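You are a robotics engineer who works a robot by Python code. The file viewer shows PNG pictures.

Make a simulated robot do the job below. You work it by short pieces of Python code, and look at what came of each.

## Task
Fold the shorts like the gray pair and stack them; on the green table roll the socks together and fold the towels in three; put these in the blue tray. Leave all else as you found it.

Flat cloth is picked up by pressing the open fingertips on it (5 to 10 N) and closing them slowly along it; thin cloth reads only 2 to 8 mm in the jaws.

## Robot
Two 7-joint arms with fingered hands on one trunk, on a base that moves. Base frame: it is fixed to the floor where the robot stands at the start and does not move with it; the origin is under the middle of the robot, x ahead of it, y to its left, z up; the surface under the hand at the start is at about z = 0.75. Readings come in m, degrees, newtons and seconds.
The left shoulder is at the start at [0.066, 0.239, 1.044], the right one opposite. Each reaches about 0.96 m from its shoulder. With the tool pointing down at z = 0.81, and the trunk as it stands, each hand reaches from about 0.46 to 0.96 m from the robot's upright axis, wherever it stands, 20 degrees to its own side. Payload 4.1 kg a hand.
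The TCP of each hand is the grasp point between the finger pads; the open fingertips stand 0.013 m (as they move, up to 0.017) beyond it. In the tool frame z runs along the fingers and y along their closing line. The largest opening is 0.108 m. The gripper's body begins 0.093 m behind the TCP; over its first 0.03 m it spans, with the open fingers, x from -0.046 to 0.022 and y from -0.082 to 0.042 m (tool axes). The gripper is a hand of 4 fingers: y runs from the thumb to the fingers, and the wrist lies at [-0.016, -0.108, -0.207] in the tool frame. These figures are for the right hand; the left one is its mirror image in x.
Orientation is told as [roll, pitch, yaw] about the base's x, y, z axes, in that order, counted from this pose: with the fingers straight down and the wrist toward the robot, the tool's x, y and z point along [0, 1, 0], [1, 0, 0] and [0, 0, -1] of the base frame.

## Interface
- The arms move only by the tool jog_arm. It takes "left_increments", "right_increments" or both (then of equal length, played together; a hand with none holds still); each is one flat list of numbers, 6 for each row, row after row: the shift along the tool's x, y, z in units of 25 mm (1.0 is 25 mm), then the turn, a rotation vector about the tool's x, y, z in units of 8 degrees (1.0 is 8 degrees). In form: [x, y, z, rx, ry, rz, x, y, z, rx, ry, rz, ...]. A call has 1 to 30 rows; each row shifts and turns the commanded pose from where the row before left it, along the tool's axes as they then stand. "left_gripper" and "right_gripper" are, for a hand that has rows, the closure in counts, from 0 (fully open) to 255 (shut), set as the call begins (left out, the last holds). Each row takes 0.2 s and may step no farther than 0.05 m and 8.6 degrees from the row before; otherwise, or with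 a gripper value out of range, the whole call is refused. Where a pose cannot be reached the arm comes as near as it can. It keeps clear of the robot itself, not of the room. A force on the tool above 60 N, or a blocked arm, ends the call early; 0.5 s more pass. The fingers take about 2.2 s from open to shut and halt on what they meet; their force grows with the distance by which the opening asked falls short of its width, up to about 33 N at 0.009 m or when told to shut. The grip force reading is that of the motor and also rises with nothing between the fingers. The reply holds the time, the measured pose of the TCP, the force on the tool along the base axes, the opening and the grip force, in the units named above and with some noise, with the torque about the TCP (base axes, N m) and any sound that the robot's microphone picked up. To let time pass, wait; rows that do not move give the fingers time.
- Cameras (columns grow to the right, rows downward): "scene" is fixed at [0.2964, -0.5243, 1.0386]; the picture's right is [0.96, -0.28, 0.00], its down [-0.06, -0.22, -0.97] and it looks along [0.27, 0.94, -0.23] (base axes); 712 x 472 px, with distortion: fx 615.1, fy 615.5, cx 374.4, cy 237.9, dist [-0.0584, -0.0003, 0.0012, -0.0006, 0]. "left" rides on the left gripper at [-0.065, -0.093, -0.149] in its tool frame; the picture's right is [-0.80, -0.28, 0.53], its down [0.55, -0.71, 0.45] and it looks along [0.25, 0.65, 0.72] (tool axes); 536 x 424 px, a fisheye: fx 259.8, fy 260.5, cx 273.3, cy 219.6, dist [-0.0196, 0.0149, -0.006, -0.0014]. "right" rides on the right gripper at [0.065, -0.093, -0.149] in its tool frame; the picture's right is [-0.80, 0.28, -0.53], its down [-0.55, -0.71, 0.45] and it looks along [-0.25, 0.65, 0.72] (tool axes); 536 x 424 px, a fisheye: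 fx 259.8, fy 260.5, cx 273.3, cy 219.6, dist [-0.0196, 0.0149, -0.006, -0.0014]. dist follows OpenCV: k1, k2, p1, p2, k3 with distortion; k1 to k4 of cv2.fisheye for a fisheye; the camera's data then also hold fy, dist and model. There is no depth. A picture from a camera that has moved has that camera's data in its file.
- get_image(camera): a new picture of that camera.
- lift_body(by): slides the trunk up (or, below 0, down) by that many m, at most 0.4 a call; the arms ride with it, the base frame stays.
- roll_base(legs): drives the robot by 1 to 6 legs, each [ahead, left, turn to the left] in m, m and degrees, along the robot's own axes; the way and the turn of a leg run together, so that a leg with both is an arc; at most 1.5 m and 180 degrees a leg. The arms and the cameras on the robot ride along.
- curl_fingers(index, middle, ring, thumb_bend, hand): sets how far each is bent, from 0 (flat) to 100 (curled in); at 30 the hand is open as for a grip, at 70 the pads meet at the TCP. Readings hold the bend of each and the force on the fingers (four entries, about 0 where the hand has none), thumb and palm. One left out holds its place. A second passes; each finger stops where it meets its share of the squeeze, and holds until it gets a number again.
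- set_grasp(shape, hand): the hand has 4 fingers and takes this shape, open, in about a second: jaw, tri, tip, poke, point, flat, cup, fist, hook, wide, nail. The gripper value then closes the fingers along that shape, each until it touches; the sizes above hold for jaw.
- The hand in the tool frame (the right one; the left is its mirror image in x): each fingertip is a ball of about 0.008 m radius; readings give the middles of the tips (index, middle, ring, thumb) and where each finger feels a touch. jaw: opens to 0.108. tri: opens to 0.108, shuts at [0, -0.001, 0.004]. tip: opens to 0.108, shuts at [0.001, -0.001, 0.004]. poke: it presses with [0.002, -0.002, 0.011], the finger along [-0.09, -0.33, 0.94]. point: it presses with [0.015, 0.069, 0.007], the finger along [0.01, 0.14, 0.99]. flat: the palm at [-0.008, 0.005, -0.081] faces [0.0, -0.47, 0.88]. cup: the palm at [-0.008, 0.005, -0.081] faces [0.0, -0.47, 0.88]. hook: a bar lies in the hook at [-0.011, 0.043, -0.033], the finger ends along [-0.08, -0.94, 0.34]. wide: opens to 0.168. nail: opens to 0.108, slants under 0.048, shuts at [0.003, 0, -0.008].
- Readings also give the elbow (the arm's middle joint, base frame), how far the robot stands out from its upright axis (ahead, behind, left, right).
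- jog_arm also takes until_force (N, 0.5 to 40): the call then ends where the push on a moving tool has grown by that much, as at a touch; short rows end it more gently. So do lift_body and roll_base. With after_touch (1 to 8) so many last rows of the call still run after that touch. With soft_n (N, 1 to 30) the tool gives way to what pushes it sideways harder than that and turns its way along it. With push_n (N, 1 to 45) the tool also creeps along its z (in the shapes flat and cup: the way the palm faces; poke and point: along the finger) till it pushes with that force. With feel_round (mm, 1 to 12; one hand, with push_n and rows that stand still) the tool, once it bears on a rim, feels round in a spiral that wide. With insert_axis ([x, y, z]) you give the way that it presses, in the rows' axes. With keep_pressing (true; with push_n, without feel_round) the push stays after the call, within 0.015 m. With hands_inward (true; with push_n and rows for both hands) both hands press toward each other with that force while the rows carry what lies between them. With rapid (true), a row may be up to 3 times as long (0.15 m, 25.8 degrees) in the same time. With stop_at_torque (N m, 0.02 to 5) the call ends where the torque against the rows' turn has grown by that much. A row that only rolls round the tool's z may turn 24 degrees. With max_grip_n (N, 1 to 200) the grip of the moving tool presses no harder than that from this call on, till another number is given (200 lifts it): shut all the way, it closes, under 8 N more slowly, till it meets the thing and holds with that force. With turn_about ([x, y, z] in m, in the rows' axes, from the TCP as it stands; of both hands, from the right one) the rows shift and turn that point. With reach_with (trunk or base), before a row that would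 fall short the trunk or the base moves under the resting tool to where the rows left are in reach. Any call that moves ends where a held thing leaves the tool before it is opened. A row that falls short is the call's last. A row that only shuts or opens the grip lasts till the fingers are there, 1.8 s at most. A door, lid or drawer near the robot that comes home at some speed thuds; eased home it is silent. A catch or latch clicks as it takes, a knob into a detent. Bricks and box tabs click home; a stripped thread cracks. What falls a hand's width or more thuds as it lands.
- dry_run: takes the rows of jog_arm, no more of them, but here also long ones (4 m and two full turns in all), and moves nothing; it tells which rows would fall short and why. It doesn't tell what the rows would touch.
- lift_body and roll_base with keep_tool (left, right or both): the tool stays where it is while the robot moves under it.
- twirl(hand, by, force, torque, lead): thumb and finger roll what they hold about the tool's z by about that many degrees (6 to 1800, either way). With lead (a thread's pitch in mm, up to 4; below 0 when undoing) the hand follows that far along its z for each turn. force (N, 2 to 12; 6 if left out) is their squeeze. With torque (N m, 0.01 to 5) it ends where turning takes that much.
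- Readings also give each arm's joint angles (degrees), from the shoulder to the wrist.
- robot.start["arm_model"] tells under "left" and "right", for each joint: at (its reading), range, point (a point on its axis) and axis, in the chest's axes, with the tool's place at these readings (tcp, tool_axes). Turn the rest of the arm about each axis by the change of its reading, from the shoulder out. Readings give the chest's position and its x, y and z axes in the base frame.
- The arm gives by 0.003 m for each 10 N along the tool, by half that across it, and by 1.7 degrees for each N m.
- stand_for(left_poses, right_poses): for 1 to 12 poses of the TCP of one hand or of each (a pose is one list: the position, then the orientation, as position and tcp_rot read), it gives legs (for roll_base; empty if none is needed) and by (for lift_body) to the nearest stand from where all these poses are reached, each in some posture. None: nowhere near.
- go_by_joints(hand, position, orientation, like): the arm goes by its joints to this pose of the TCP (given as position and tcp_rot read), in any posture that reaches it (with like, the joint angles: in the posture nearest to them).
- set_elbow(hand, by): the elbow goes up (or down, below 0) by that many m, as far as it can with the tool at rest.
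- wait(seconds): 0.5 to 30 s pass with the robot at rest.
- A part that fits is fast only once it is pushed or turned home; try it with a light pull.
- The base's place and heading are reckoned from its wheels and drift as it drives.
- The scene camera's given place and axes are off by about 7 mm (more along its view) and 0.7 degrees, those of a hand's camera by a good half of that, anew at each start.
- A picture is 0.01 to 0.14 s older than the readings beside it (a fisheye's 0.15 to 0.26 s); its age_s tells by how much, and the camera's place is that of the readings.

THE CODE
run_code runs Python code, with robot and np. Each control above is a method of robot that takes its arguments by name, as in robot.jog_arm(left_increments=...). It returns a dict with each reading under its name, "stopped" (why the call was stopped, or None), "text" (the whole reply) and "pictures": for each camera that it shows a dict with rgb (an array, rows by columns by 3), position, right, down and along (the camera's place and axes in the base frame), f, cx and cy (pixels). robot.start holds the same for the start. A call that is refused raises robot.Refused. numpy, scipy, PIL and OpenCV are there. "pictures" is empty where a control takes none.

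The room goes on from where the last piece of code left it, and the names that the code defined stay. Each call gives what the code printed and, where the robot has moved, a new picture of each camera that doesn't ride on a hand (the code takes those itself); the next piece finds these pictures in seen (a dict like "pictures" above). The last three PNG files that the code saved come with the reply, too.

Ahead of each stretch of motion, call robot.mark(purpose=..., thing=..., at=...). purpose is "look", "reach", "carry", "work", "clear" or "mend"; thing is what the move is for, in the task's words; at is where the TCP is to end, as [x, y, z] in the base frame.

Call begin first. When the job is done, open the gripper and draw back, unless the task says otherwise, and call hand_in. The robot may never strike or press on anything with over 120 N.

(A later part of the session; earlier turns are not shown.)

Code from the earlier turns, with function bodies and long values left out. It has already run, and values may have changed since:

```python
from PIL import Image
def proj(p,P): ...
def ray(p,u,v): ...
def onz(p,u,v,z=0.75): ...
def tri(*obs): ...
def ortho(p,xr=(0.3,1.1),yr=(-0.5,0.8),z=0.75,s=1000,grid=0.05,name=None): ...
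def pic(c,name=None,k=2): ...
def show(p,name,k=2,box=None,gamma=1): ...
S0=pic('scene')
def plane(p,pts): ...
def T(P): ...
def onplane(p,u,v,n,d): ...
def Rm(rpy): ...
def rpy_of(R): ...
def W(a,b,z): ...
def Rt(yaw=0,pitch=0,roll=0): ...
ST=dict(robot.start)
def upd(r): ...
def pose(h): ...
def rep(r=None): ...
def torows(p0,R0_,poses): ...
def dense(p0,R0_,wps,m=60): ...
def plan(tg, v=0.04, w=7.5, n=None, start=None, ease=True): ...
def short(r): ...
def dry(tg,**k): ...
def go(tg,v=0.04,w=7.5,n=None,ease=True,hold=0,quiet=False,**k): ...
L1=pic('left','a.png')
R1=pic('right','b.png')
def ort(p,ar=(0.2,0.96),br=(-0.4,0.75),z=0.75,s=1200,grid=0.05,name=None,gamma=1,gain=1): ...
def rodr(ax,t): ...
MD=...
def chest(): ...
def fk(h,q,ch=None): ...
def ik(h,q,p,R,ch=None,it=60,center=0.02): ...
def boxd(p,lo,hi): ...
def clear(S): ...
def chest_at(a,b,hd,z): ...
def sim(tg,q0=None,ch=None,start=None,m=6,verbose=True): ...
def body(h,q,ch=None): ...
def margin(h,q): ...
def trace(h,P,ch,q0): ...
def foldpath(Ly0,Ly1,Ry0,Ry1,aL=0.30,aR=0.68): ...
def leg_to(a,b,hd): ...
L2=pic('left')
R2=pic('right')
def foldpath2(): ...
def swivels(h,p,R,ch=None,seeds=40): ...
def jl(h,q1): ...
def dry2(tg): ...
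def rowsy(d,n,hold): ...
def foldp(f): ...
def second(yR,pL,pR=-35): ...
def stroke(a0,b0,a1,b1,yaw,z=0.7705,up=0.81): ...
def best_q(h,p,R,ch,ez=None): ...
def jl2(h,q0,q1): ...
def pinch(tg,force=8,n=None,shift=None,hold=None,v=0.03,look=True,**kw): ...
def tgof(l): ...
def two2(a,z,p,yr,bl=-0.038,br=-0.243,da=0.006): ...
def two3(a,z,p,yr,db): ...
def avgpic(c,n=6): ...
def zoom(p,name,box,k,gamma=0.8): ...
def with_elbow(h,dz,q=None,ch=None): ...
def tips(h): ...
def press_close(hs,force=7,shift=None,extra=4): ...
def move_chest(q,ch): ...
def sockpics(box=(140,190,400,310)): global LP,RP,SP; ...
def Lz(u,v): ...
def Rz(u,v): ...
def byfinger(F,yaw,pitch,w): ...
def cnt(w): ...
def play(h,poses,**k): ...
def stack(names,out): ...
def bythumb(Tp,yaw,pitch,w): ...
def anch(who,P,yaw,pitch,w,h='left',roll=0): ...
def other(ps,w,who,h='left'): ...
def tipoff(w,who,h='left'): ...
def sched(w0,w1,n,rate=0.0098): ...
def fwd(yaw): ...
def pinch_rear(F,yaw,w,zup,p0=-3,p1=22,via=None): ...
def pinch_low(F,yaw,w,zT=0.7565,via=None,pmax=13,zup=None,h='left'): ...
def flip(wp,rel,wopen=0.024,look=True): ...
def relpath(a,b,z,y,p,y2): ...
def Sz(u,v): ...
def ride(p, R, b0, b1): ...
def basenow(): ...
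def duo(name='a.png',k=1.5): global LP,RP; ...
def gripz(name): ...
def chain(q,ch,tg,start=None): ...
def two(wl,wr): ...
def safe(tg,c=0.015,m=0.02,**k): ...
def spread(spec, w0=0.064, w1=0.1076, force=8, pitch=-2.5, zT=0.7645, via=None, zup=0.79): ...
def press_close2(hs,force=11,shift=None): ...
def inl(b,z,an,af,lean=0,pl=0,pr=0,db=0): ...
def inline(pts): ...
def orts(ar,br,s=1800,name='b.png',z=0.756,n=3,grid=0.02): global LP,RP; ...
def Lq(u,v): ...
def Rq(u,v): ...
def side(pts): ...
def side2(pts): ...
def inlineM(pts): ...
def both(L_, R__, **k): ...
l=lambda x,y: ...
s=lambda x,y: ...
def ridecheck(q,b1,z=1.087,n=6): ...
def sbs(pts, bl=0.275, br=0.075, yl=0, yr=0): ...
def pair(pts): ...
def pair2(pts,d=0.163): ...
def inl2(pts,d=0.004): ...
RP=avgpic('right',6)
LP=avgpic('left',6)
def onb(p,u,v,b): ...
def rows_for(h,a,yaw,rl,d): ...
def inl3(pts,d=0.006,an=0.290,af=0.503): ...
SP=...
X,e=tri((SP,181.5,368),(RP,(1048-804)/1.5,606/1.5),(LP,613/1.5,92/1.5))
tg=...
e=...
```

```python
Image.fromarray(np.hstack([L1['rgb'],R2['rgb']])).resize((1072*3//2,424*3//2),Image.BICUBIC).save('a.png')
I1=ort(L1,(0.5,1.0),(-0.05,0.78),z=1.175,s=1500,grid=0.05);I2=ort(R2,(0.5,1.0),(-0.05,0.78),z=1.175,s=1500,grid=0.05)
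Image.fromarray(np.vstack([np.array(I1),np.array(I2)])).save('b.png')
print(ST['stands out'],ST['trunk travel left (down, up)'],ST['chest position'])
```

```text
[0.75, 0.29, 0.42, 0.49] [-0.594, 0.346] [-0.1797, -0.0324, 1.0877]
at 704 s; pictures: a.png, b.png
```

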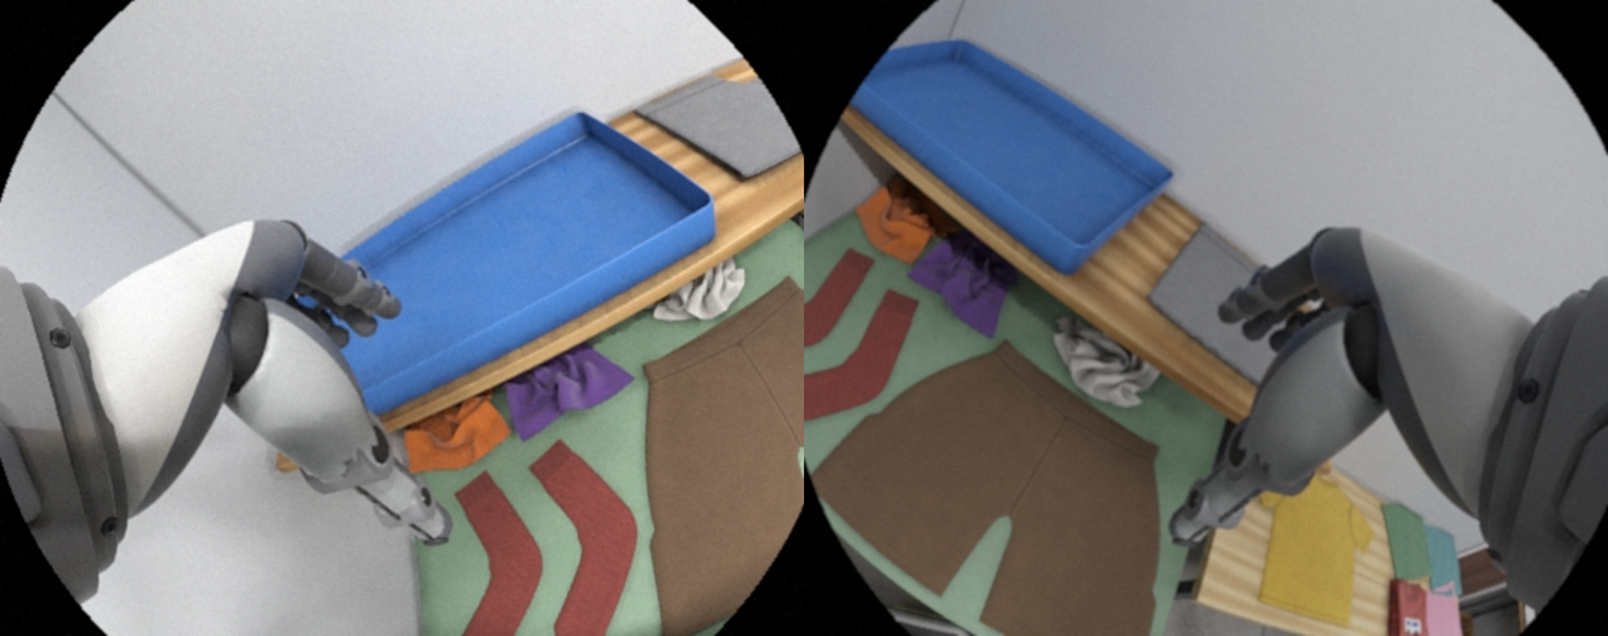

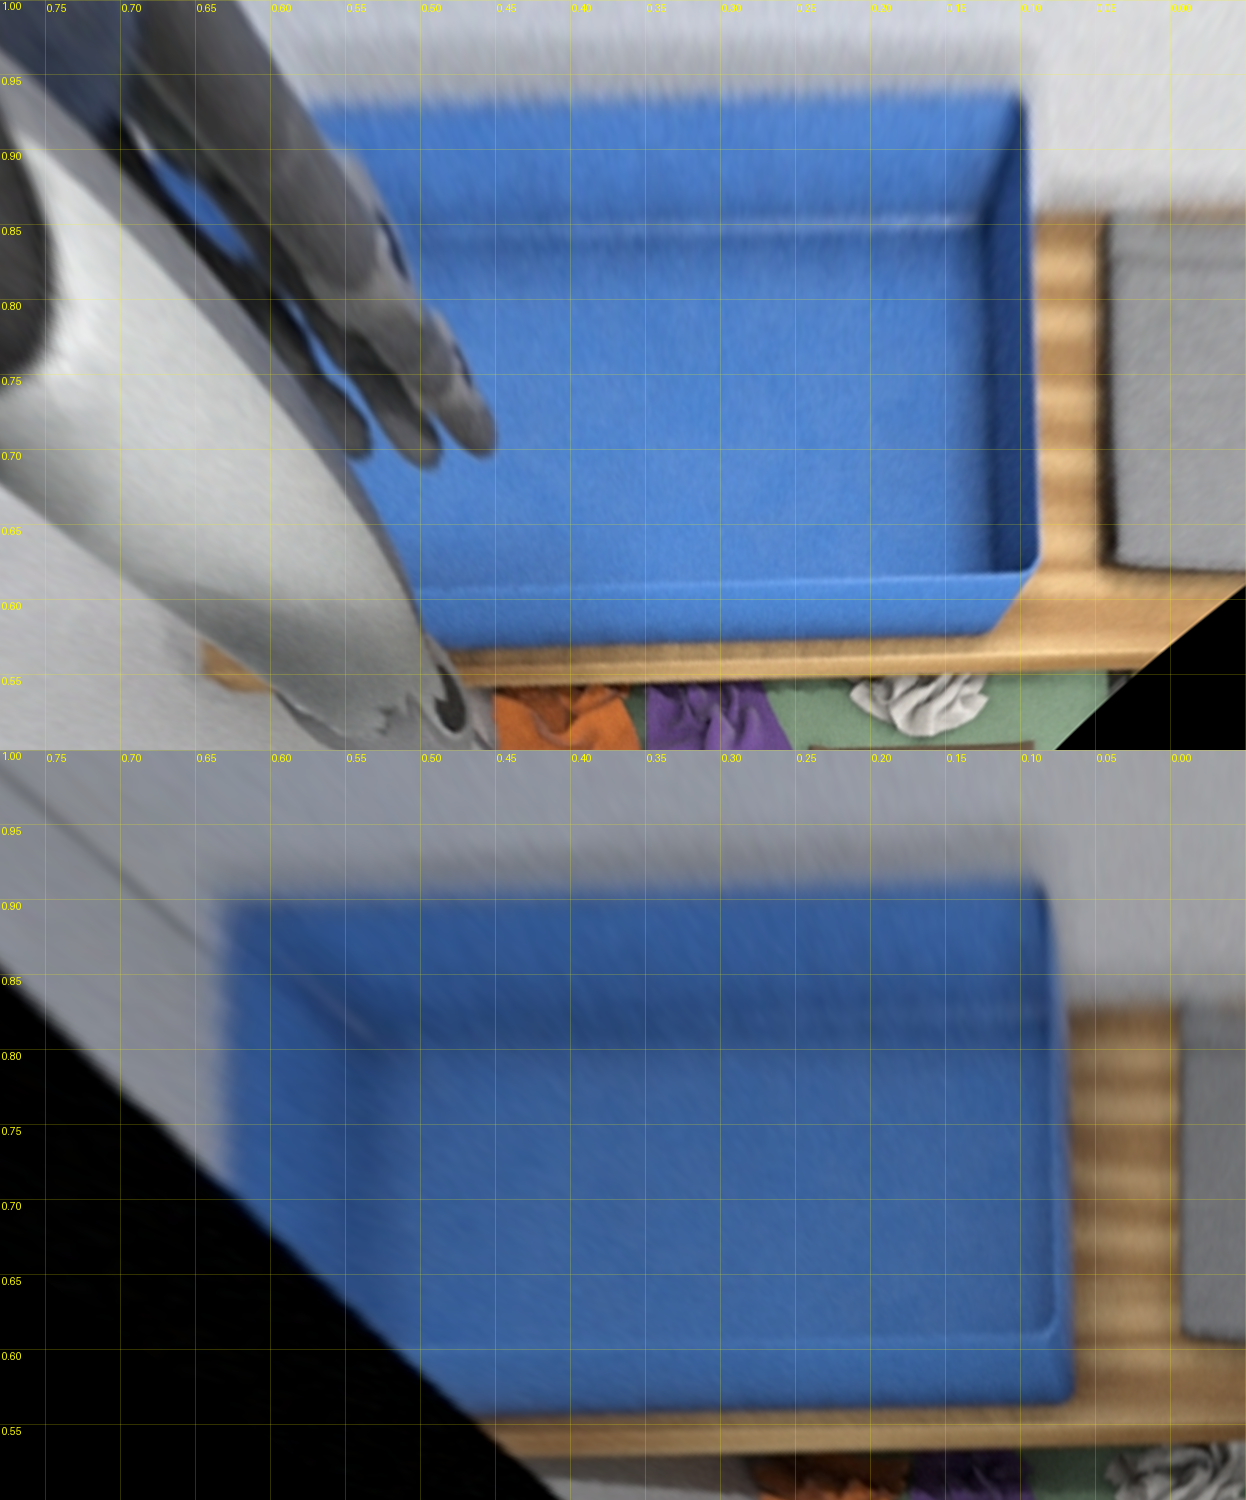

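```python
for nm,l,r in [('rim RF',(712,197),(1083,248)),('rim RB',(581,112),(1173,174)),('foot RF',(714,237),(1070,274))]:
    X,e=tri((L1,l[0]/1.5,l[1]/1.5),(R2,(r[0]-804)/1.5,r[1]/1.5));print(nm,np.round(T(X),3),e)
for z in (1.165,1.17,1.175,1.18): print(z,np.round(T(onz(R2,(960-804)/1.5,40/1.5,z)),3))
Image.fromarray(np.hstack([L2['rgb'],R1['rgb']])).resize((1072*3//2,424*3//2),Image.BICUBIC).save('a.png')
zoom(S0,'b.png',(200,0,712,140),3)
```

```text
rim RF [0.633 0.081 1.163] [array([0.7, 1.8]), array([ 1.2, -1.3])]
rim RB [0.959 0.089 1.158] [array([0.9, 1.6]), array([ 1.1, -1.3])]
foot RF [0.637 0.082 1.11 ] [array([-0.2, -0.7]), array([-0.5,  0.5])]
1.165 [0.91  0.65  1.165]
1.17 [0.899 0.637 1.17 ]
1.175 [0.887 0.625 1.175]
1.18 [0.876 0.612 1.18 ]
at 704 s; pictures: a.png, b.png
```

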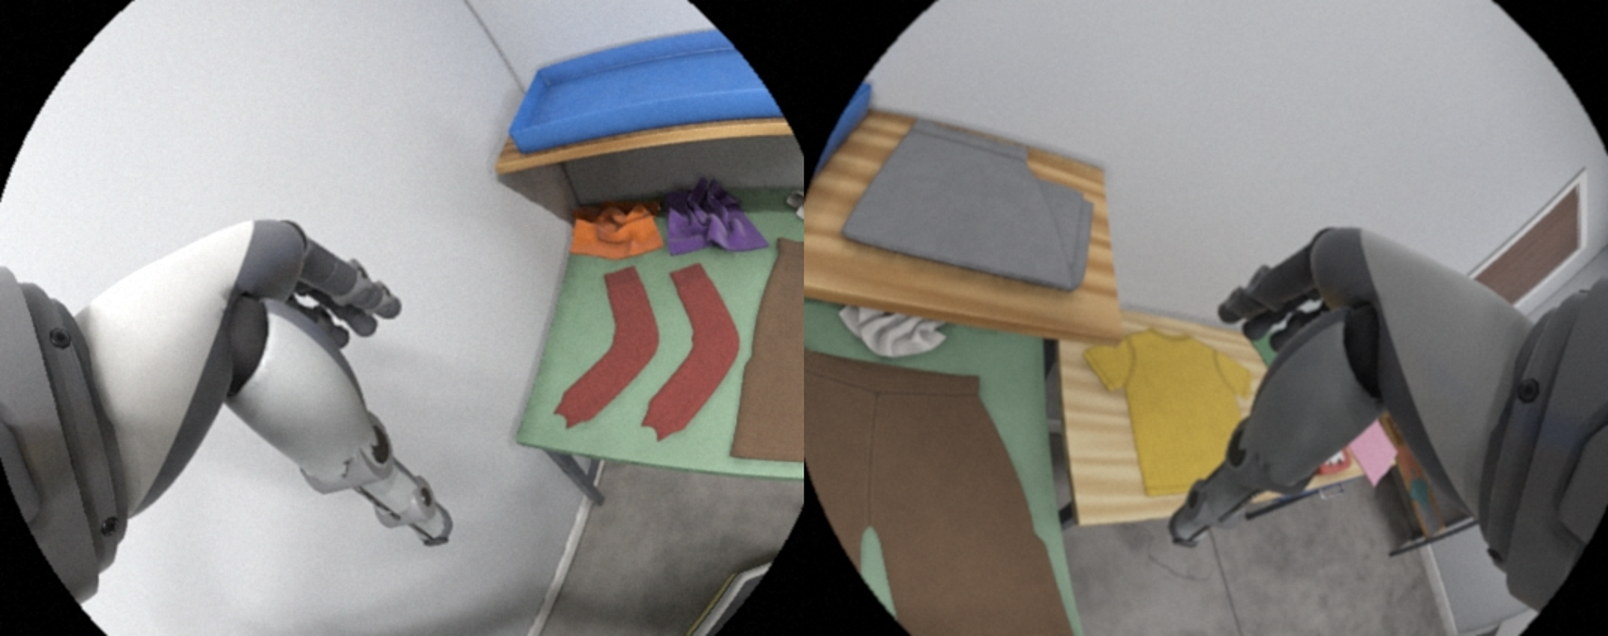

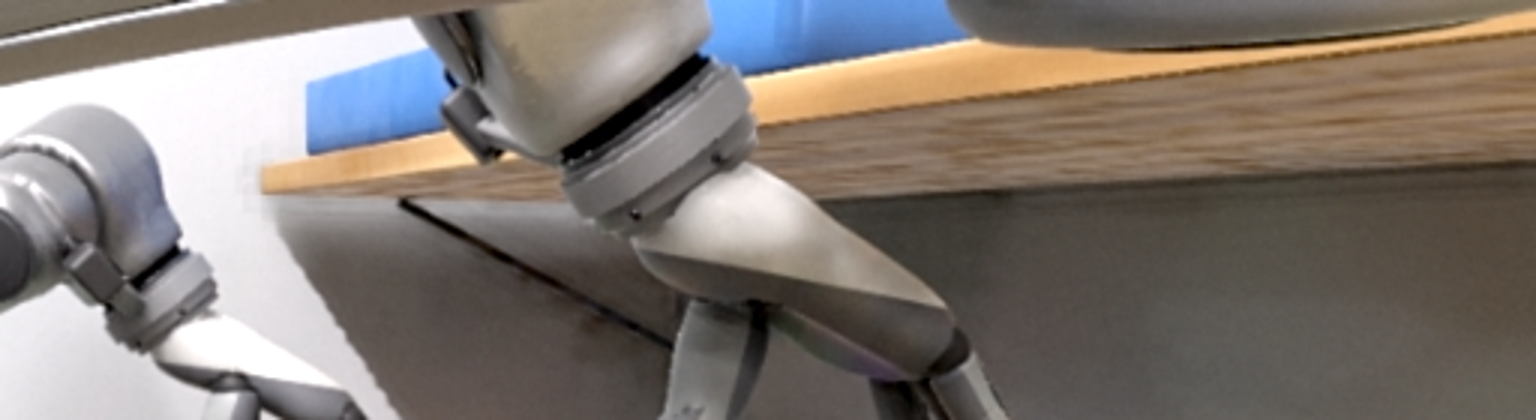

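```python
print(MD['left']['rng'],MD['right']['rng'])
def mutual(qL,qR,ch):
    SL=body('left',qL,ch);SR=body('right',qR,ch)
    Pl=np.array([s[0] for s in SL]);Pr=np.array([s[0] for s in SR])
    dd=np.linalg.norm(Pl[:,None]-Pr[None],axis=2)-np.array([s[1] for s in SL])[:,None]-np.array([s[1] for s in SR])[None]
    k=np.unravel_index(dd.argmin(),dd.shape);return round(float(dd.min()),3),SL[k[0]][2]+'/'+SR[k[1]][2]
qn={h:np.array(ST[h+'_joint angles']) for h in ('left','right')}
def test(base,z,Lp,Rp,q0=None,label=''):
    ch=chest_at(*base,z);out={};s=label+' base '+str(base)
    for h,P in (('left',Lp),('right',Rp)):
        q,e=ik(h,(q0 or qn)[h],W(*P[:3]),Rt(*P[3:]),ch,it=150);out[h]=q
        c=clear(body(h,q,ch));s+='\n   %s e%.3f q%s mg%.0f elb%s %s %s'%(h[0],e,np.round(q).astype(int).tolist(),margin(h,q),np.round(T(fk(h,q,ch)[2][3]),2).tolist(),float(c[0]),c[1])
    print(s,'mut',mutual(out['left'],out['right'],ch));return out
print('B at table')
for base in [(-0.19,0,0),(-0.26,0.0,0),(-0.26,0.1,-25),(-0.24,-0.15,25)]:
    test(base,1.087,(0.495,0.10,0.77,0,0,0),(0.305,0.10,0.77,0,0,0),label='Lfar')
    test(base,1.087,(0.305,0.10,0.77,0,0,0),(0.495,0.10,0.77,0,0,0),label='Rfar')
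print('K at tray')
for base in [(0.08,0,0),(0.08,0.1,0),(0.08,0.1,15),(0.08,0.2,0)]:
    test(base,1.42,(0.87,0.46,1.145,-90,-10,12),(0.67,0.46,1.145,90,10,-12),label='K')
```

```text
[[ -66.  170.]
 [ -23.  147.]
 [-147.  147.]
 [   2.  144.]
 [-164.  164.]
 [-115.  115.]
 [-172.  172.]] [[ -66.  170.]
 [ -23.  147.]
 [-147.  147.]
 [   2.  144.]
 [-164.  164.]
 [-115.  115.]
 [-172.  172.]]
B at table
Lfar base (-0.19, 0, 0)
   l e0.000 q[53, 37, -60, 104, 29, -82, 71] mg33 elb[0.2, 0.4, 0.93] 0.069 palm-table
   r e0.000 q[55, 12, -74, 116, 20, -111, 95] mg4 elb[0.21, -0.24, 0.88] 0.06 elbow-table mut (0.029, 'wrist/palm')
Rfar base (-0.19, 0, 0)
   l e0.000 q[43, 42, -67, 137, 19, -102, 87] mg7 elb[0.15, 0.44, 0.89] 0.069 palm-table
   r e0.000 q[66, 13, -70, 84, 30, -84, 82] mg31 elb[0.25, -0.23, 0.95] 0.069 palm-table mut (0.029, 'palm/wrist')
Lfar base (-0.26, 0.0, 0)
   l e0.000 q[58, 33, -59, 88, 33, -75, 65] mg40 elb[0.15, 0.36, 0.94] 0.069 palm-table
   r e0.000 q[58, 14, -70, 106, 22, -101, 89] mg14 elb[0.15, -0.24, 0.9] 0.069 palm-table mut (0.029, 'wrist/palm')
Rfar base (-0.26, 0.0, 0)
   l e0.000 q[46, 41, -63, 126, 23, -94, 81] mg18 elb[0.09, 0.43, 0.9] 0.069 palm-table
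   r e0.000 q[72, 10, -71, 66, 35, -73, 75] mg33 elb[0.19, -0.19, 0.98] 0.069 palm-table mut (0.029, 'palm/wrist')
Lfar base (-0.26, 0.1, -25)
   l e0.000 q[44, 55, -52, 106, 31, -83, 81] mg32 elb[0.24, 0.42, 0.95] 0.069 palm-table
   r e0.000 q[65, 2, -76, 97, 27, -87, 78] mg25 elb[0.05, -0.22, 0.92] 0.069 palm-table mut (0.029, 'wrist/palm')
Rfar base (-0.26, 0.1, -25)
   l e0.000 q[36, 56, -58, 138, 22, -104, 99] mg6 elb[0.21, 0.45, 0.92] 0.069 palm-table
   r e0.000 q[84, -17, -79, 36, 52, -54, 56] mg6 elb[0.09, -0.08, 1.01] 0.069 palm-table mut (0.006, 'wrist/fore')
Lfar base (-0.24, -0.15, 25)
   l e0.000 q[68, 14, -63, 67, 42, -61, 43] mg37 elb[0.07, 0.24, 0.96] 0.069 palm-table
   r e0.000 q[59, 23, -70, 108, 28, -110, 108] mg5 elb[0.27, -0.24, 0.92] 0.069 palm-table mut (-0.018, 'fore/cam')
Rfar base (-0.24, -0.15, 25)
   l e0.000 q[52, 32, -64, 114, 30, -79, 60] mg30 elb[-0.04, 0.35, 0.91] 0.069 palm-table
   r e0.000 q[64, 25, -65, 78, 31, -87, 88] mg28 elb[0.29, -0.24, 0.96] 0.069 palm-table mut (0.029, 'palm/wrist')
K at tray
K base (0.08, 0, 0)
   l e0.046 q[65, 45, -17, 28, 91, -96, -102] mg19 elb[0.49, 0.43, 1.37] 0.03 thumb-shelf
   r e0.088 q[98, -22, -78, 30, 86, -46, -17] mg1 elb[0.44, 0.03, 1.41] 0.047 fing-shelf mut (0.04, 'fore/palm')
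K base (0.08, 0.1, 0)
   l e0.007 q[67, 38, -20, 27, 91, -91, -98] mg24 elb[0.51, 0.49, 1.37] 0.021 thumb-shelf
   r e0.000 q[100, -14, -89, 46, 99, -47, -16] mg9 elb[0.48, 0.1, 1.43] 0.011 fing-shelf mut (0.01, 'fore/wrist')
K base (0.08, 0.1, 15)
   l e0.049 q[81, 18, -27, 10, 91, -85, -106] mg8 elb[0.47, 0.45, 1.41] 0.025 thumb-shelf
   r e0.000 q[99, 12, -99, 75, 88, -40, 9] mg35 elb[0.57, 0.07, 1.47] 0.011 fing-shelf mut (0.004, 'fore/wrist')
K base (0.08, 0.2, 0)
   l e0.000 q[64, 41, -39, 49, 107, -76, -83] mg39 elb[0.5, 0.6, 1.35] 0.019 thumb-shelf
   r e0.000 q[102, 6, -99, 78, 92, -37, 0] mg29 elb[0.53, 0.09, 1.49] 0.011 fing-shelf mut (0.067, 'fore/palm')
at 704 s; pictures: none, as the robot has not moved
```

```python
w=0.05
PL,RL=anch('T',(0.499,0.166+0.012,0.7615),-90,-5.3,w,'left');PR,RR=anch('F',(0.298,0.152+0.012,0.7615),90,3.8,w,'right')
up=np.array([0,0,1.])
tg={'left':[(PL+0.05*up-W(0,0.012,0),RL),(PL+0.002*up,RL)],'right':[(PR+0.05*up-W(0,0.012,0),RR),(PR+0.002*up,RR)]}
if safe(tg):
    robot.mark(purpose='reach',thing='orange towel',at=((PL+PR)/2).tolist())
    go(tg,v=0.018,quiet=True,left_gripper=cnt(w),right_gripper=cnt(w-0.001))
    print(np.round(tips('left'),3),np.round(tips('right'),3))
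    press_close2(['left','right'],12,shift={'left':-0.008,'right':0.008})
    bl=T(pose('left')[0]);br=T(pose('right')[0]);print(bl,br)
    robot.mark(purpose='carry',thing='orange towel',at=W(0.398,0.13,0.82).tolist())
    go({'left':[(W(0.499,bl[1]-0.003,0.79),Rt(-90,-2)),(W(0.499,bl[1]-0.014,0.822),Rt(-90,0,2))],'right':[(W(0.298,br[1]-0.003,0.79),Rt(90,1)),(W(0.298,br[1]-0.014,0.822),Rt(90,0,-2))]},v=0.014)
    duo('a.png');gripz('b.png');SP=avgpic('scene',4); zoom(SP,'c.png',(120,200,440,400),4)
```

```text
err {'left': np.float64(0.0), 'right': np.float64(0.0)} clear {'left': (np.float64(0.03), 'wrist-shelf', 0.0), 'right': (np.float64(0.067), 'palm-table', 2.0)} mutual (np.float64(0.103), 'cam/palm', 1.0)
[[0.487 0.112 0.768]
 [0.506 0.113 0.769]
 [0.524 0.113 0.773]
 [0.5   0.179 0.763]] [[0.29  0.163 0.763]
 [0.307 0.163 0.765]
 [0.327 0.163 0.768]
 [0.301 0.098 0.77 ]]
pressed {'left': ([0.7649, 0.7656, 0.7707, 0.7599], [-0.2, -1.2, 9.3]), 'right': ([0.7597, 0.7612, 0.7646, 0.7655], [-2.1, -2.6, 9.3])} None
closed {'left': ([[0.4874, 0.1255, 0.7647], [0.5063, 0.1227, 0.7655], [0.5247, 0.1296, 0.7677], [0.494, 0.1456, 0.7673]], [0.3, -5.5, 11.6], 0.0164), 'right': ([[0.2919, 0.1352, 0.7648], [0.3089, 0.138, 0.7632], [0.3264, 0.1403, 0.7671], [0.2999, 0.1156, 0.7665]], [-0.9, -5.6, 11.9], 0.0)}
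[0.49708267 0.15066393 0.7659    ] [0.2985087  0.13865773 0.7668    ]
t 714.4 stopped None
  left T [0.4992 0.1372 0.8158] rpy [  1.5   0.6 -90.1] F [-0.1, -1.0, 0.0] w 0.0152 ff 33.1 elb [0.22 0.43 1.  ] q [58.1, 47.9, -45.9, 90.4, 96.1, -73.0, -42.9]
  right T [0.2983 0.1248 0.8173] rpy [-1.3 -0.2 90.2] F [-0.3, -2.7, 2.1] w 0.0 ff 33.4 elb [ 0.27 -0.3   1.16] q [96.7, 30.3, -100.7, 115.9, 70.6, -26.6, 23.3]
  base [-0.1824, -0.0403, 6.9] chest [-0.18, -0.0312, 1.0882]
at 714 s; pictures: scene, a.png, b.png, c.png
```

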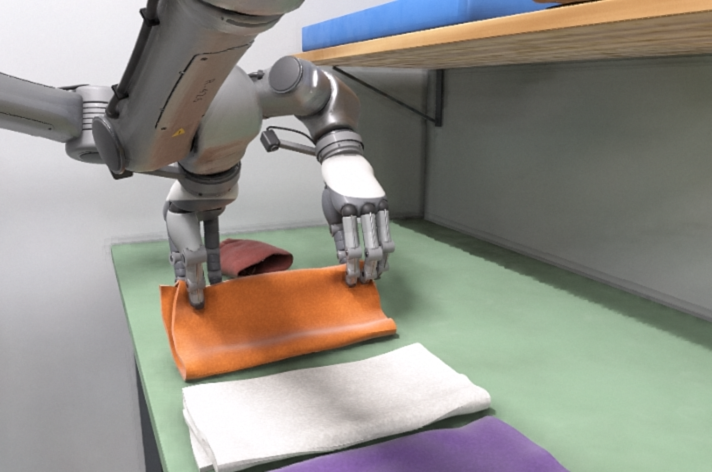

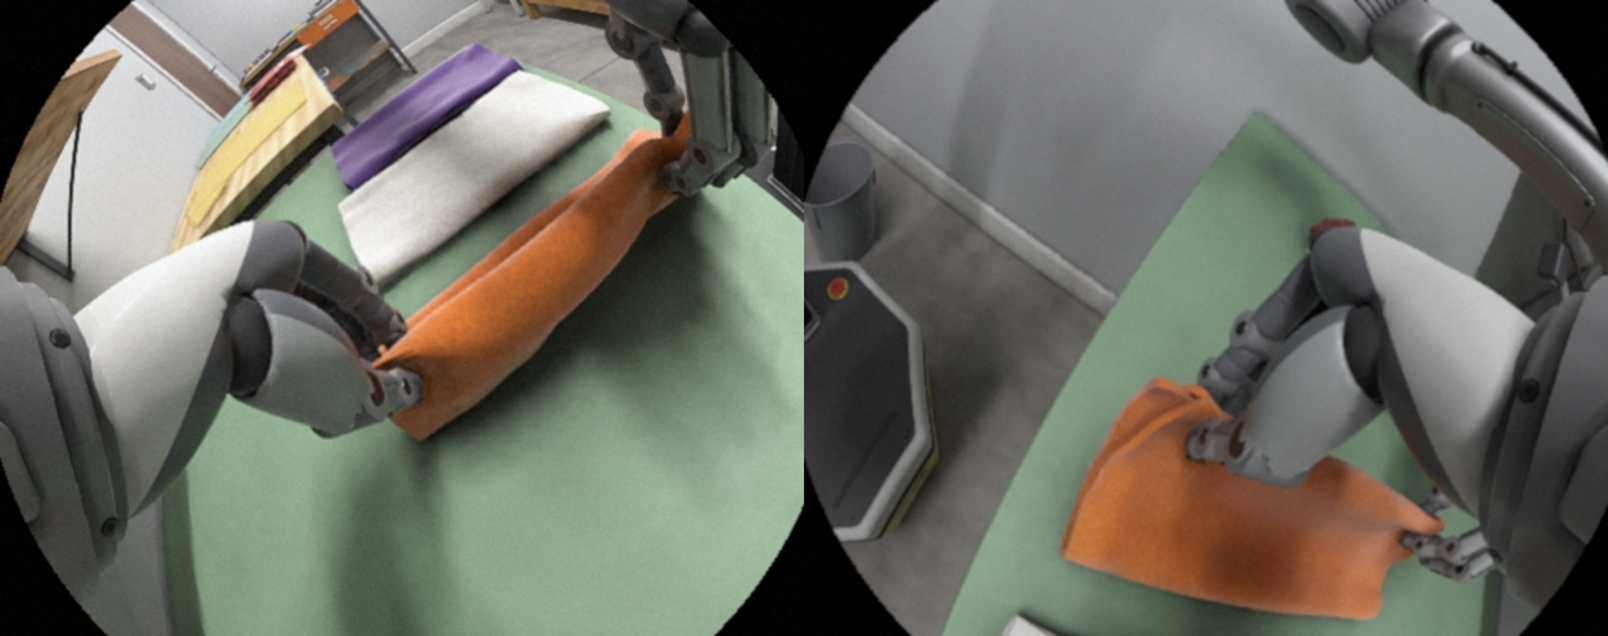

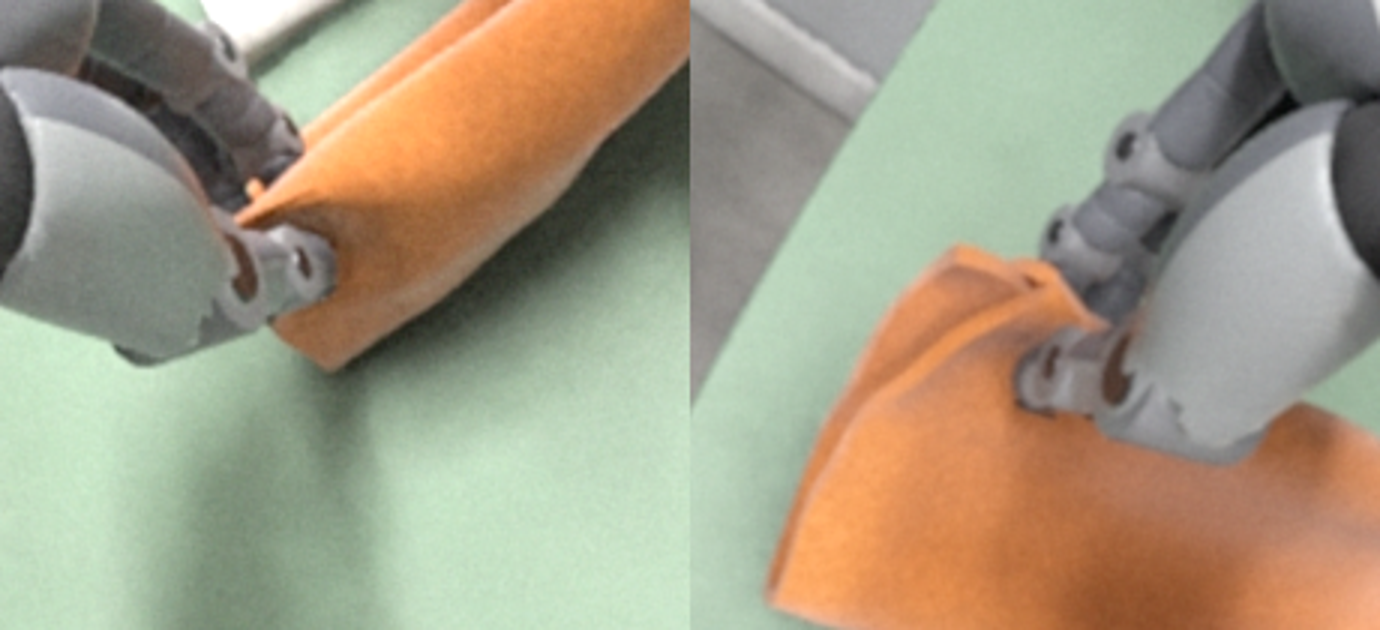

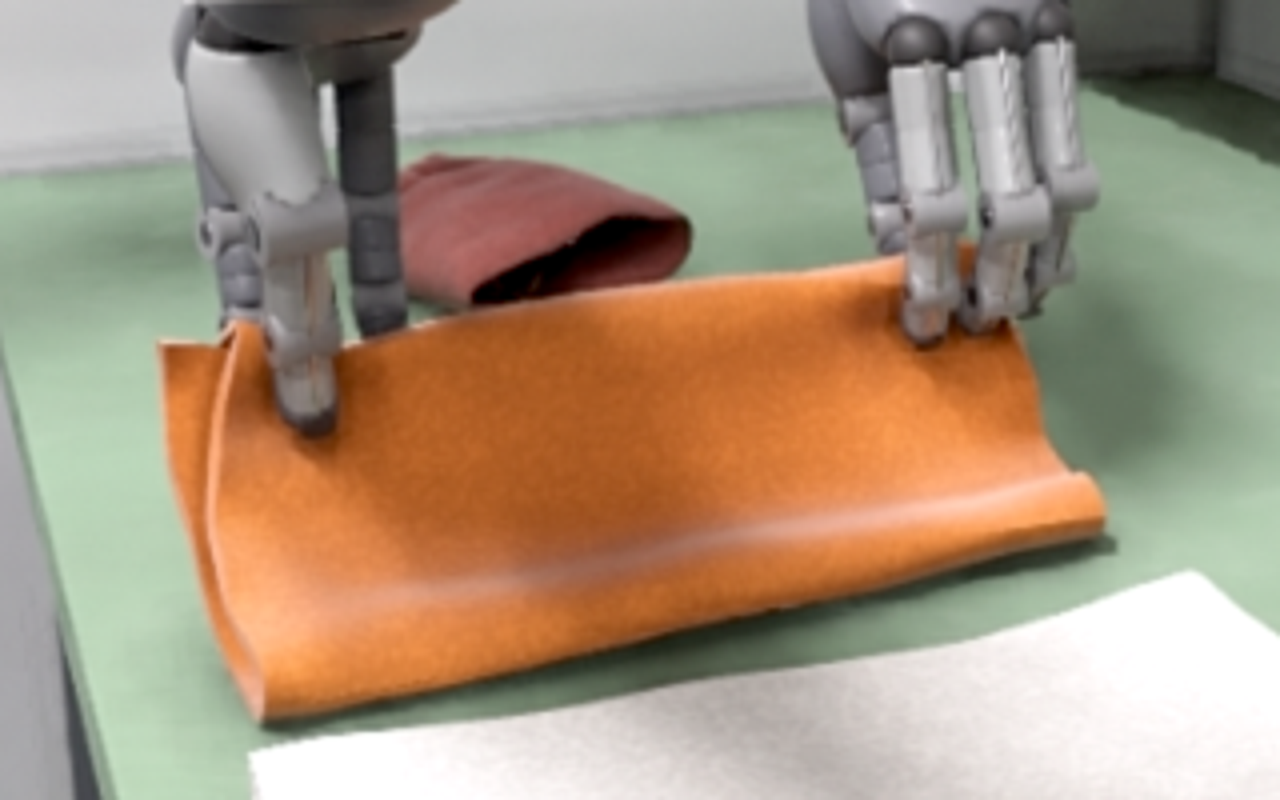

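```python
tg={'left':[(W(0.497,0.118,0.87),Rt(-90,0,7)),(W(0.492,0.122,0.935),Rt(-90,0,12))],'right':[(W(0.296,0.11,0.87),Rt(90,0,-5)),(W(0.291,0.122,0.935),Rt(90,0,-8))]}
if safe(tg):
    go(tg,v=0.022)
    duo('a.png');gripz('b.png');SP=avgpic('scene',4); zoom(SP,'c.png',(120,130,440,370),4)
```

```text
err {'left': np.float64(0.0), 'right': np.float64(0.0)} clear {'left': (np.float64(0.054), 'wrist-shelf', 0.5), 'right': (np.float64(0.119), 'palm-table', 0.0)} mutual (np.float64(0.077), 'cam/palm', 2.0)
t 716.3 stopped None
  left T [0.4922 0.1215 0.9346] rpy [ 11.9   0.  -89.8] F [0.6, -0.6, 0.0] w 0.0152 ff 32.9 elb [0.22 0.45 1.04] q [63.2, 53.3, -41.3, 103.0, 93.3, -72.7, -33.9]
  right T [0.291  0.1217 0.9346] rpy [-8.2  0.2 89.8] F [-0.4, -2.0, -1.2] w 0.0 ff 32.8 elb [ 0.24 -0.31  1.26] q [108.9, 36.6, -95.6, 123.5, 75.4, -31.3, 26.6]
  base [-0.1824, -0.0403, 6.9] chest [-0.1802, -0.0312, 1.0876]
at 717 s; pictures: scene, a.png, b.png, c.png
```

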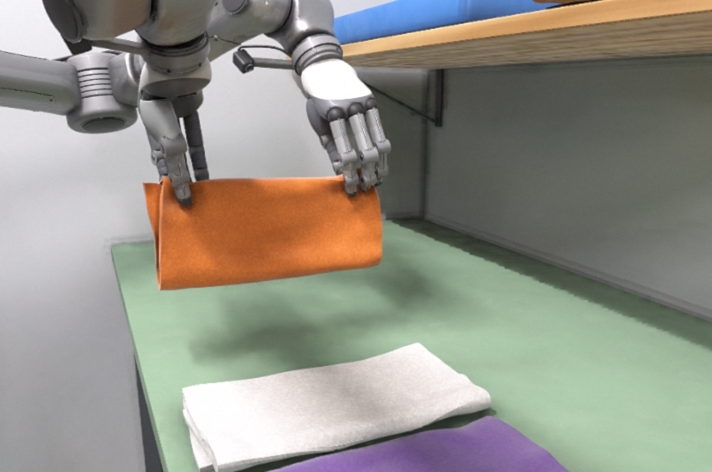

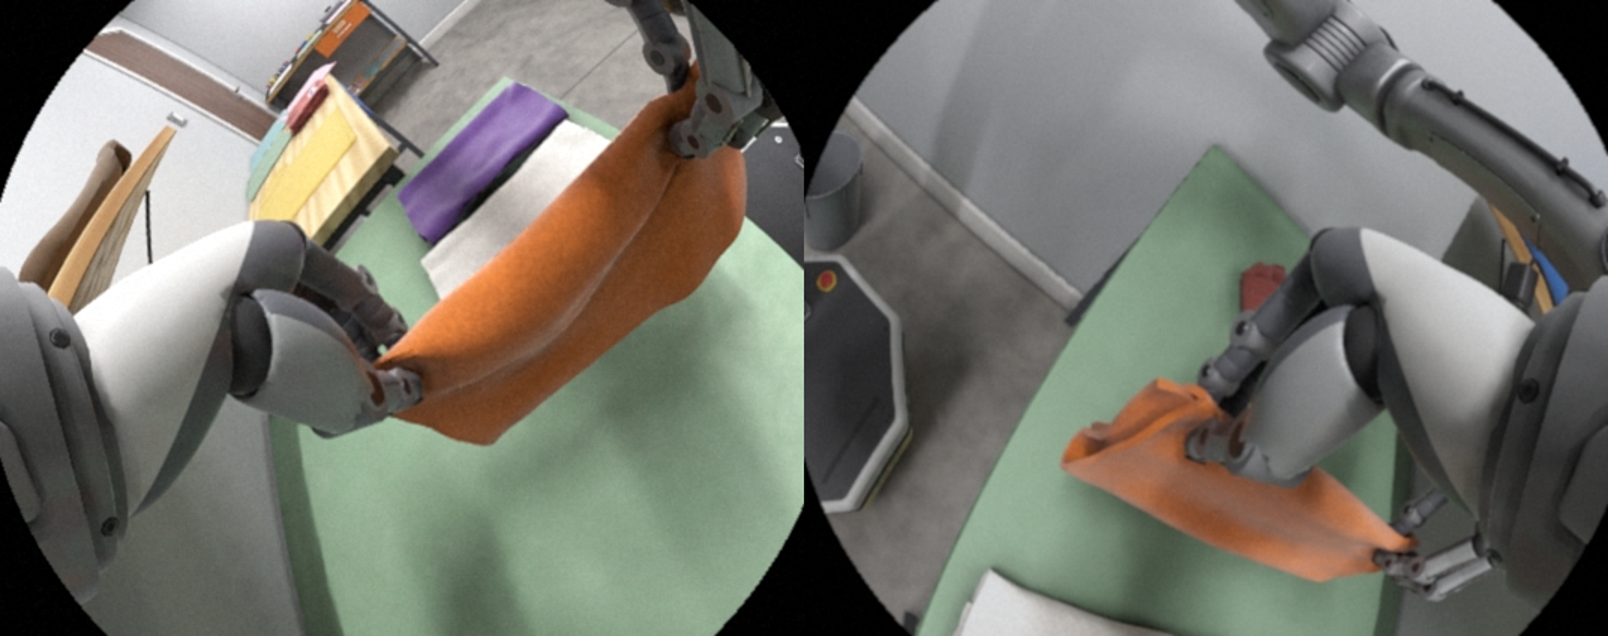

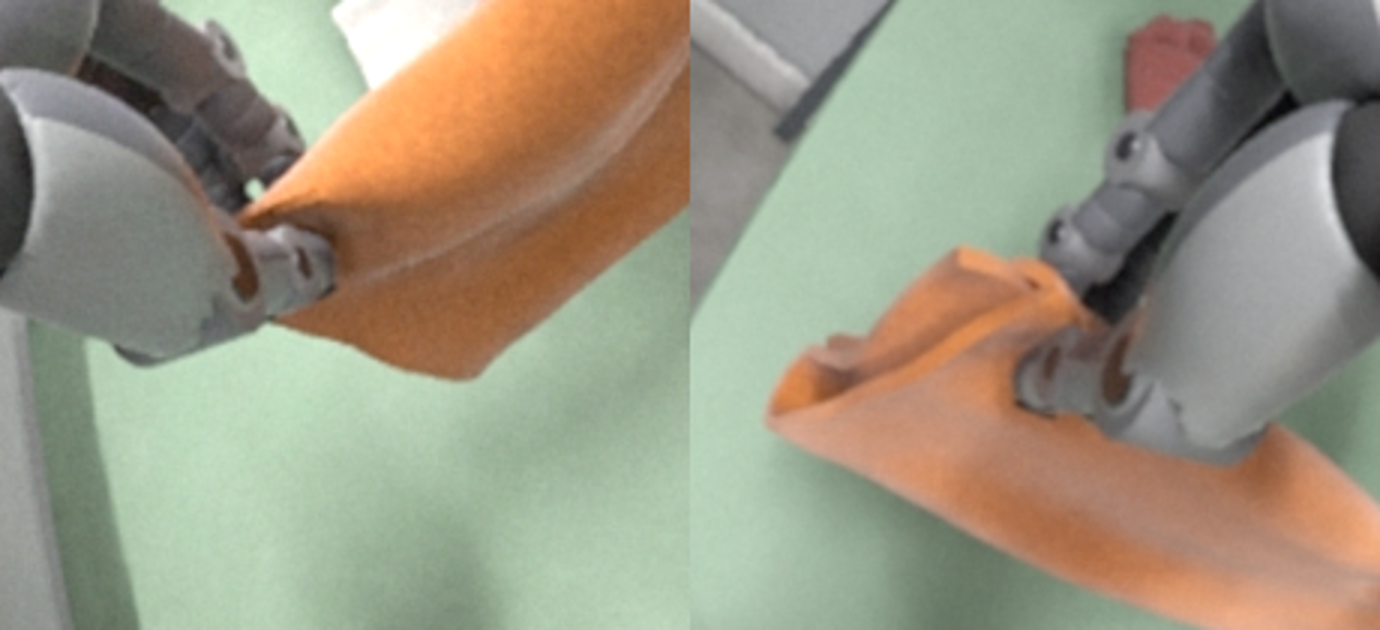

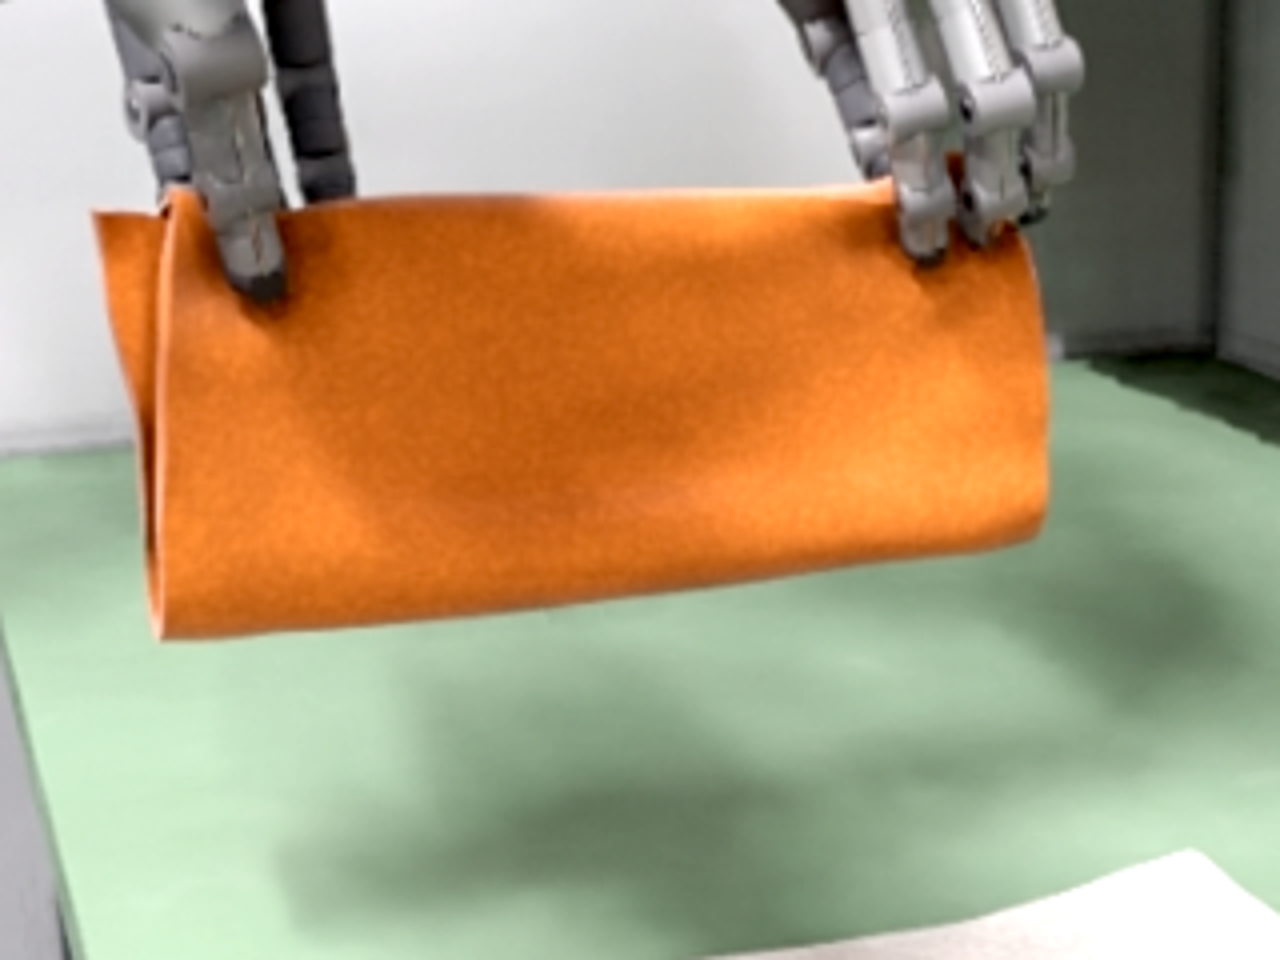

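```python
for nm,s_,r_ in [('near',(160.5,289.5),(1064,462)),('far',(379,264.5),(1320,582))]:
    X,e=tri((SP,)+s_,(RP,(r_[0]-804)/1.5,r_[1]/1.5));print(nm,np.round(T(X),3),e)
print('flap corner',np.round(onb(SP,143,183,0.125),3),'far edge',np.round(onb(SP,382,225,0.11),3))
def lay(bo,af=0.862,an=0.661,z0=1.123,lnL=14,lnR=6):
    # bo: where the open edge is to lie
    P=[(bo-0.005,z0+0.19,0,0),(bo-0.005,z0+0.125,0,0),(bo+0.015,z0+0.104,0,0),(bo+0.05,z0+0.08,-4,4),(bo+0.085,z0+0.05,-10,10),(bo+0.105,z0+0.024,-14,14)]
    return {'left':[(W(af,b,z),Rt(-90,pl,lnL)) for b,z,pl,pr in P],'right':[(W(an,b,z),Rt(90,pr,-lnR)) for b,z,pl,pr in P]}
qn={h:np.array(ST[h+'_joint angles']) for h in ('left','right')}
q1,_,_,_=sim({h:[(pose(h)[0]+[0,0,0.045],pose(h)[1])] for h in qn})
for base in [(0.08,0.2,0),(0.09,0.17,0),(0.09,0.2,-5),(0.09,0.2,5),(0.10,0.22,0)]:
    print(base);ridecheck(q1,base,z=1.422);sim(lay(0.375),q0=q1,ch=chest_at(*base,1.422),verbose=1)
sim(lay(0.375),q0=q1,ch=chest_at(0.09,0.2,0,1.422),verbose=2);
```

```text
near [0.265 0.086 0.838] [array([-1.8,  0.6]), array([1.7, 1. ])]
far [0.525 0.086 0.84 ] [array([ 2.3, -3.8]), array([-3.7, -0.6])]
flap corner [0.261 0.125 0.947] far edge [0.538 0.11  0.879]
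err {'left': np.float64(0.0), 'right': np.float64(0.0)} clear {'left': (np.float64(0.071), 'wrist-shelf', 0.2), 'right': (np.float64(0.237), 'palm-table', 0.0)} mutual (np.float64(0.077), 'cam/palm', 1.0)
(0.08, 0.2, 0)
ride (np.float64(-0.014), 'elbow-lwall') {'left': [0.75, 0.352, 1.317], 'right': [0.549, 0.344, 1.316]}
err {'left': np.float64(0.0), 'right': np.float64(0.0)} clear {'left': (np.float64(-0.014), 'elbow-lwall', 0.0), 'right': (np.float64(0.009), 'fing-shelf', 6.0)} mutual (np.float64(0.057), 'fore/palm', 6.0)
(0.09, 0.17, 0)
ride (np.float64(0.016), 'elbow-lwall') {'left': [0.76, 0.322, 1.317], 'right': [0.559, 0.314, 1.316]}
err {'left': np.float64(0.0), 'right': np.float64(0.0)} clear {'left': (np.float64(0.016), 'elbow-lwall', 0.0), 'right': (np.float64(0.009), 'fing-shelf', 6.0)} mutual (np.float64(0.053), 'fore/palm', 6.0)
(0.09, 0.2, -5)
ride (np.float64(0.022), 'elbow-lwall') {'left': [0.77, 0.293, 1.317], 'right': [0.569, 0.302, 1.316]}
err {'left': np.float64(0.0), 'right': np.float64(0.0)} clear {'left': (np.float64(-0.0), 'elbow-lwall', 4.8), 'right': (np.float64(0.009), 'fing-shelf', 6.0)} mutual (np.float64(0.063), 'fore/palm', 6.0)
(0.09, 0.2, 5)
ride (np.float64(-0.046), 'elbow-lwall') {'left': [0.744, 0.41, 1.317], 'right': [0.544, 0.384, 1.316]}
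err {'left': np.float64(0.0), 'right': np.float64(0.0)} clear {'left': (np.float64(-0.046), 'elbow-lwall', 0.0), 'right': (np.float64(0.009), 'fing-shelf', 6.0)} mutual (np.float64(0.056), 'fore/palm', 6.0)
(0.1, 0.22, 0)
ride (np.float64(-0.034), 'elbow-lwall') {'left': [0.77, 0.372, 1.317], 'right': [0.569, 0.364, 1.316]}
err {'left': np.float64(0.0), 'right': np.float64(0.0)} clear {'left': (np.float64(-0.034), 'elbow-lwall', 0.0), 'right': (np.float64(0.009), 'fing-shelf', 6.0)} mutual (np.float64(0.067), 'fore/palm', 6.0)
0 {'left': ([68, 55, -42, 101, 98, -74, -34], [0.48, 0.67, 1.41]), 'right': ([109, 38, -87, 122, 86, -38, 19], [0.53, -0.1, 1.6])}
1 {'left': ([76, 45, -45, 72, 100, -78, -55], [0.52, 0.6, 1.43]), 'right': ([102, 31, -81, 99, 100, -46, -2], [0.55, -0.06, 1.55])}
2 {'left': ([71, 45, -47, 74, 98, -73, -57], [0.52, 0.61, 1.39]), 'right': ([95, 29, -82, 100, 90, -44, 1], [0.56, -0.07, 1.5])}
3 {'left': ([69, 45, -46, 73, 98, -72, -59], [0.51, 0.62, 1.38]), 'right': ([92, 25, -81, 97, 87, -45, 2], [0.56, -0.05, 1.47])}
4 {'left': ([64, 47, -43, 70, 102, -72, -66], [0.5, 0.63, 1.36]), 'right': ([92, 17, -81, 90, 86, -49, 1], [0.56, 0.0, 1.45])}
5 {'left': ([60, 46, -37, 63, 106, -74, -76], [0.49, 0.64, 1.34]), 'right': ([92, 7, -81, 78, 86, -55, -2], [0.55, 0.06, 1.44])}
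6 {'left': ([58, 44, -32, 57, 107, -76, -83], [0.48, 0.64, 1.32]), 'right': ([92, 0, -81, 69, 86, -58, -6], [0.54, 0.11, 1.42])}
err {'left': np.float64(0.0), 'right': np.float64(0.0)} clear {'left': (np.float64(-0.014), 'elbow-lwall', 0.0), 'right': (np.float64(0.009), 'fing-shelf', 6.0)} mutual (np.float64(0.059), 'fore/palm', 6.0)
at 717 s; pictures: none, as the robot has not moved
```

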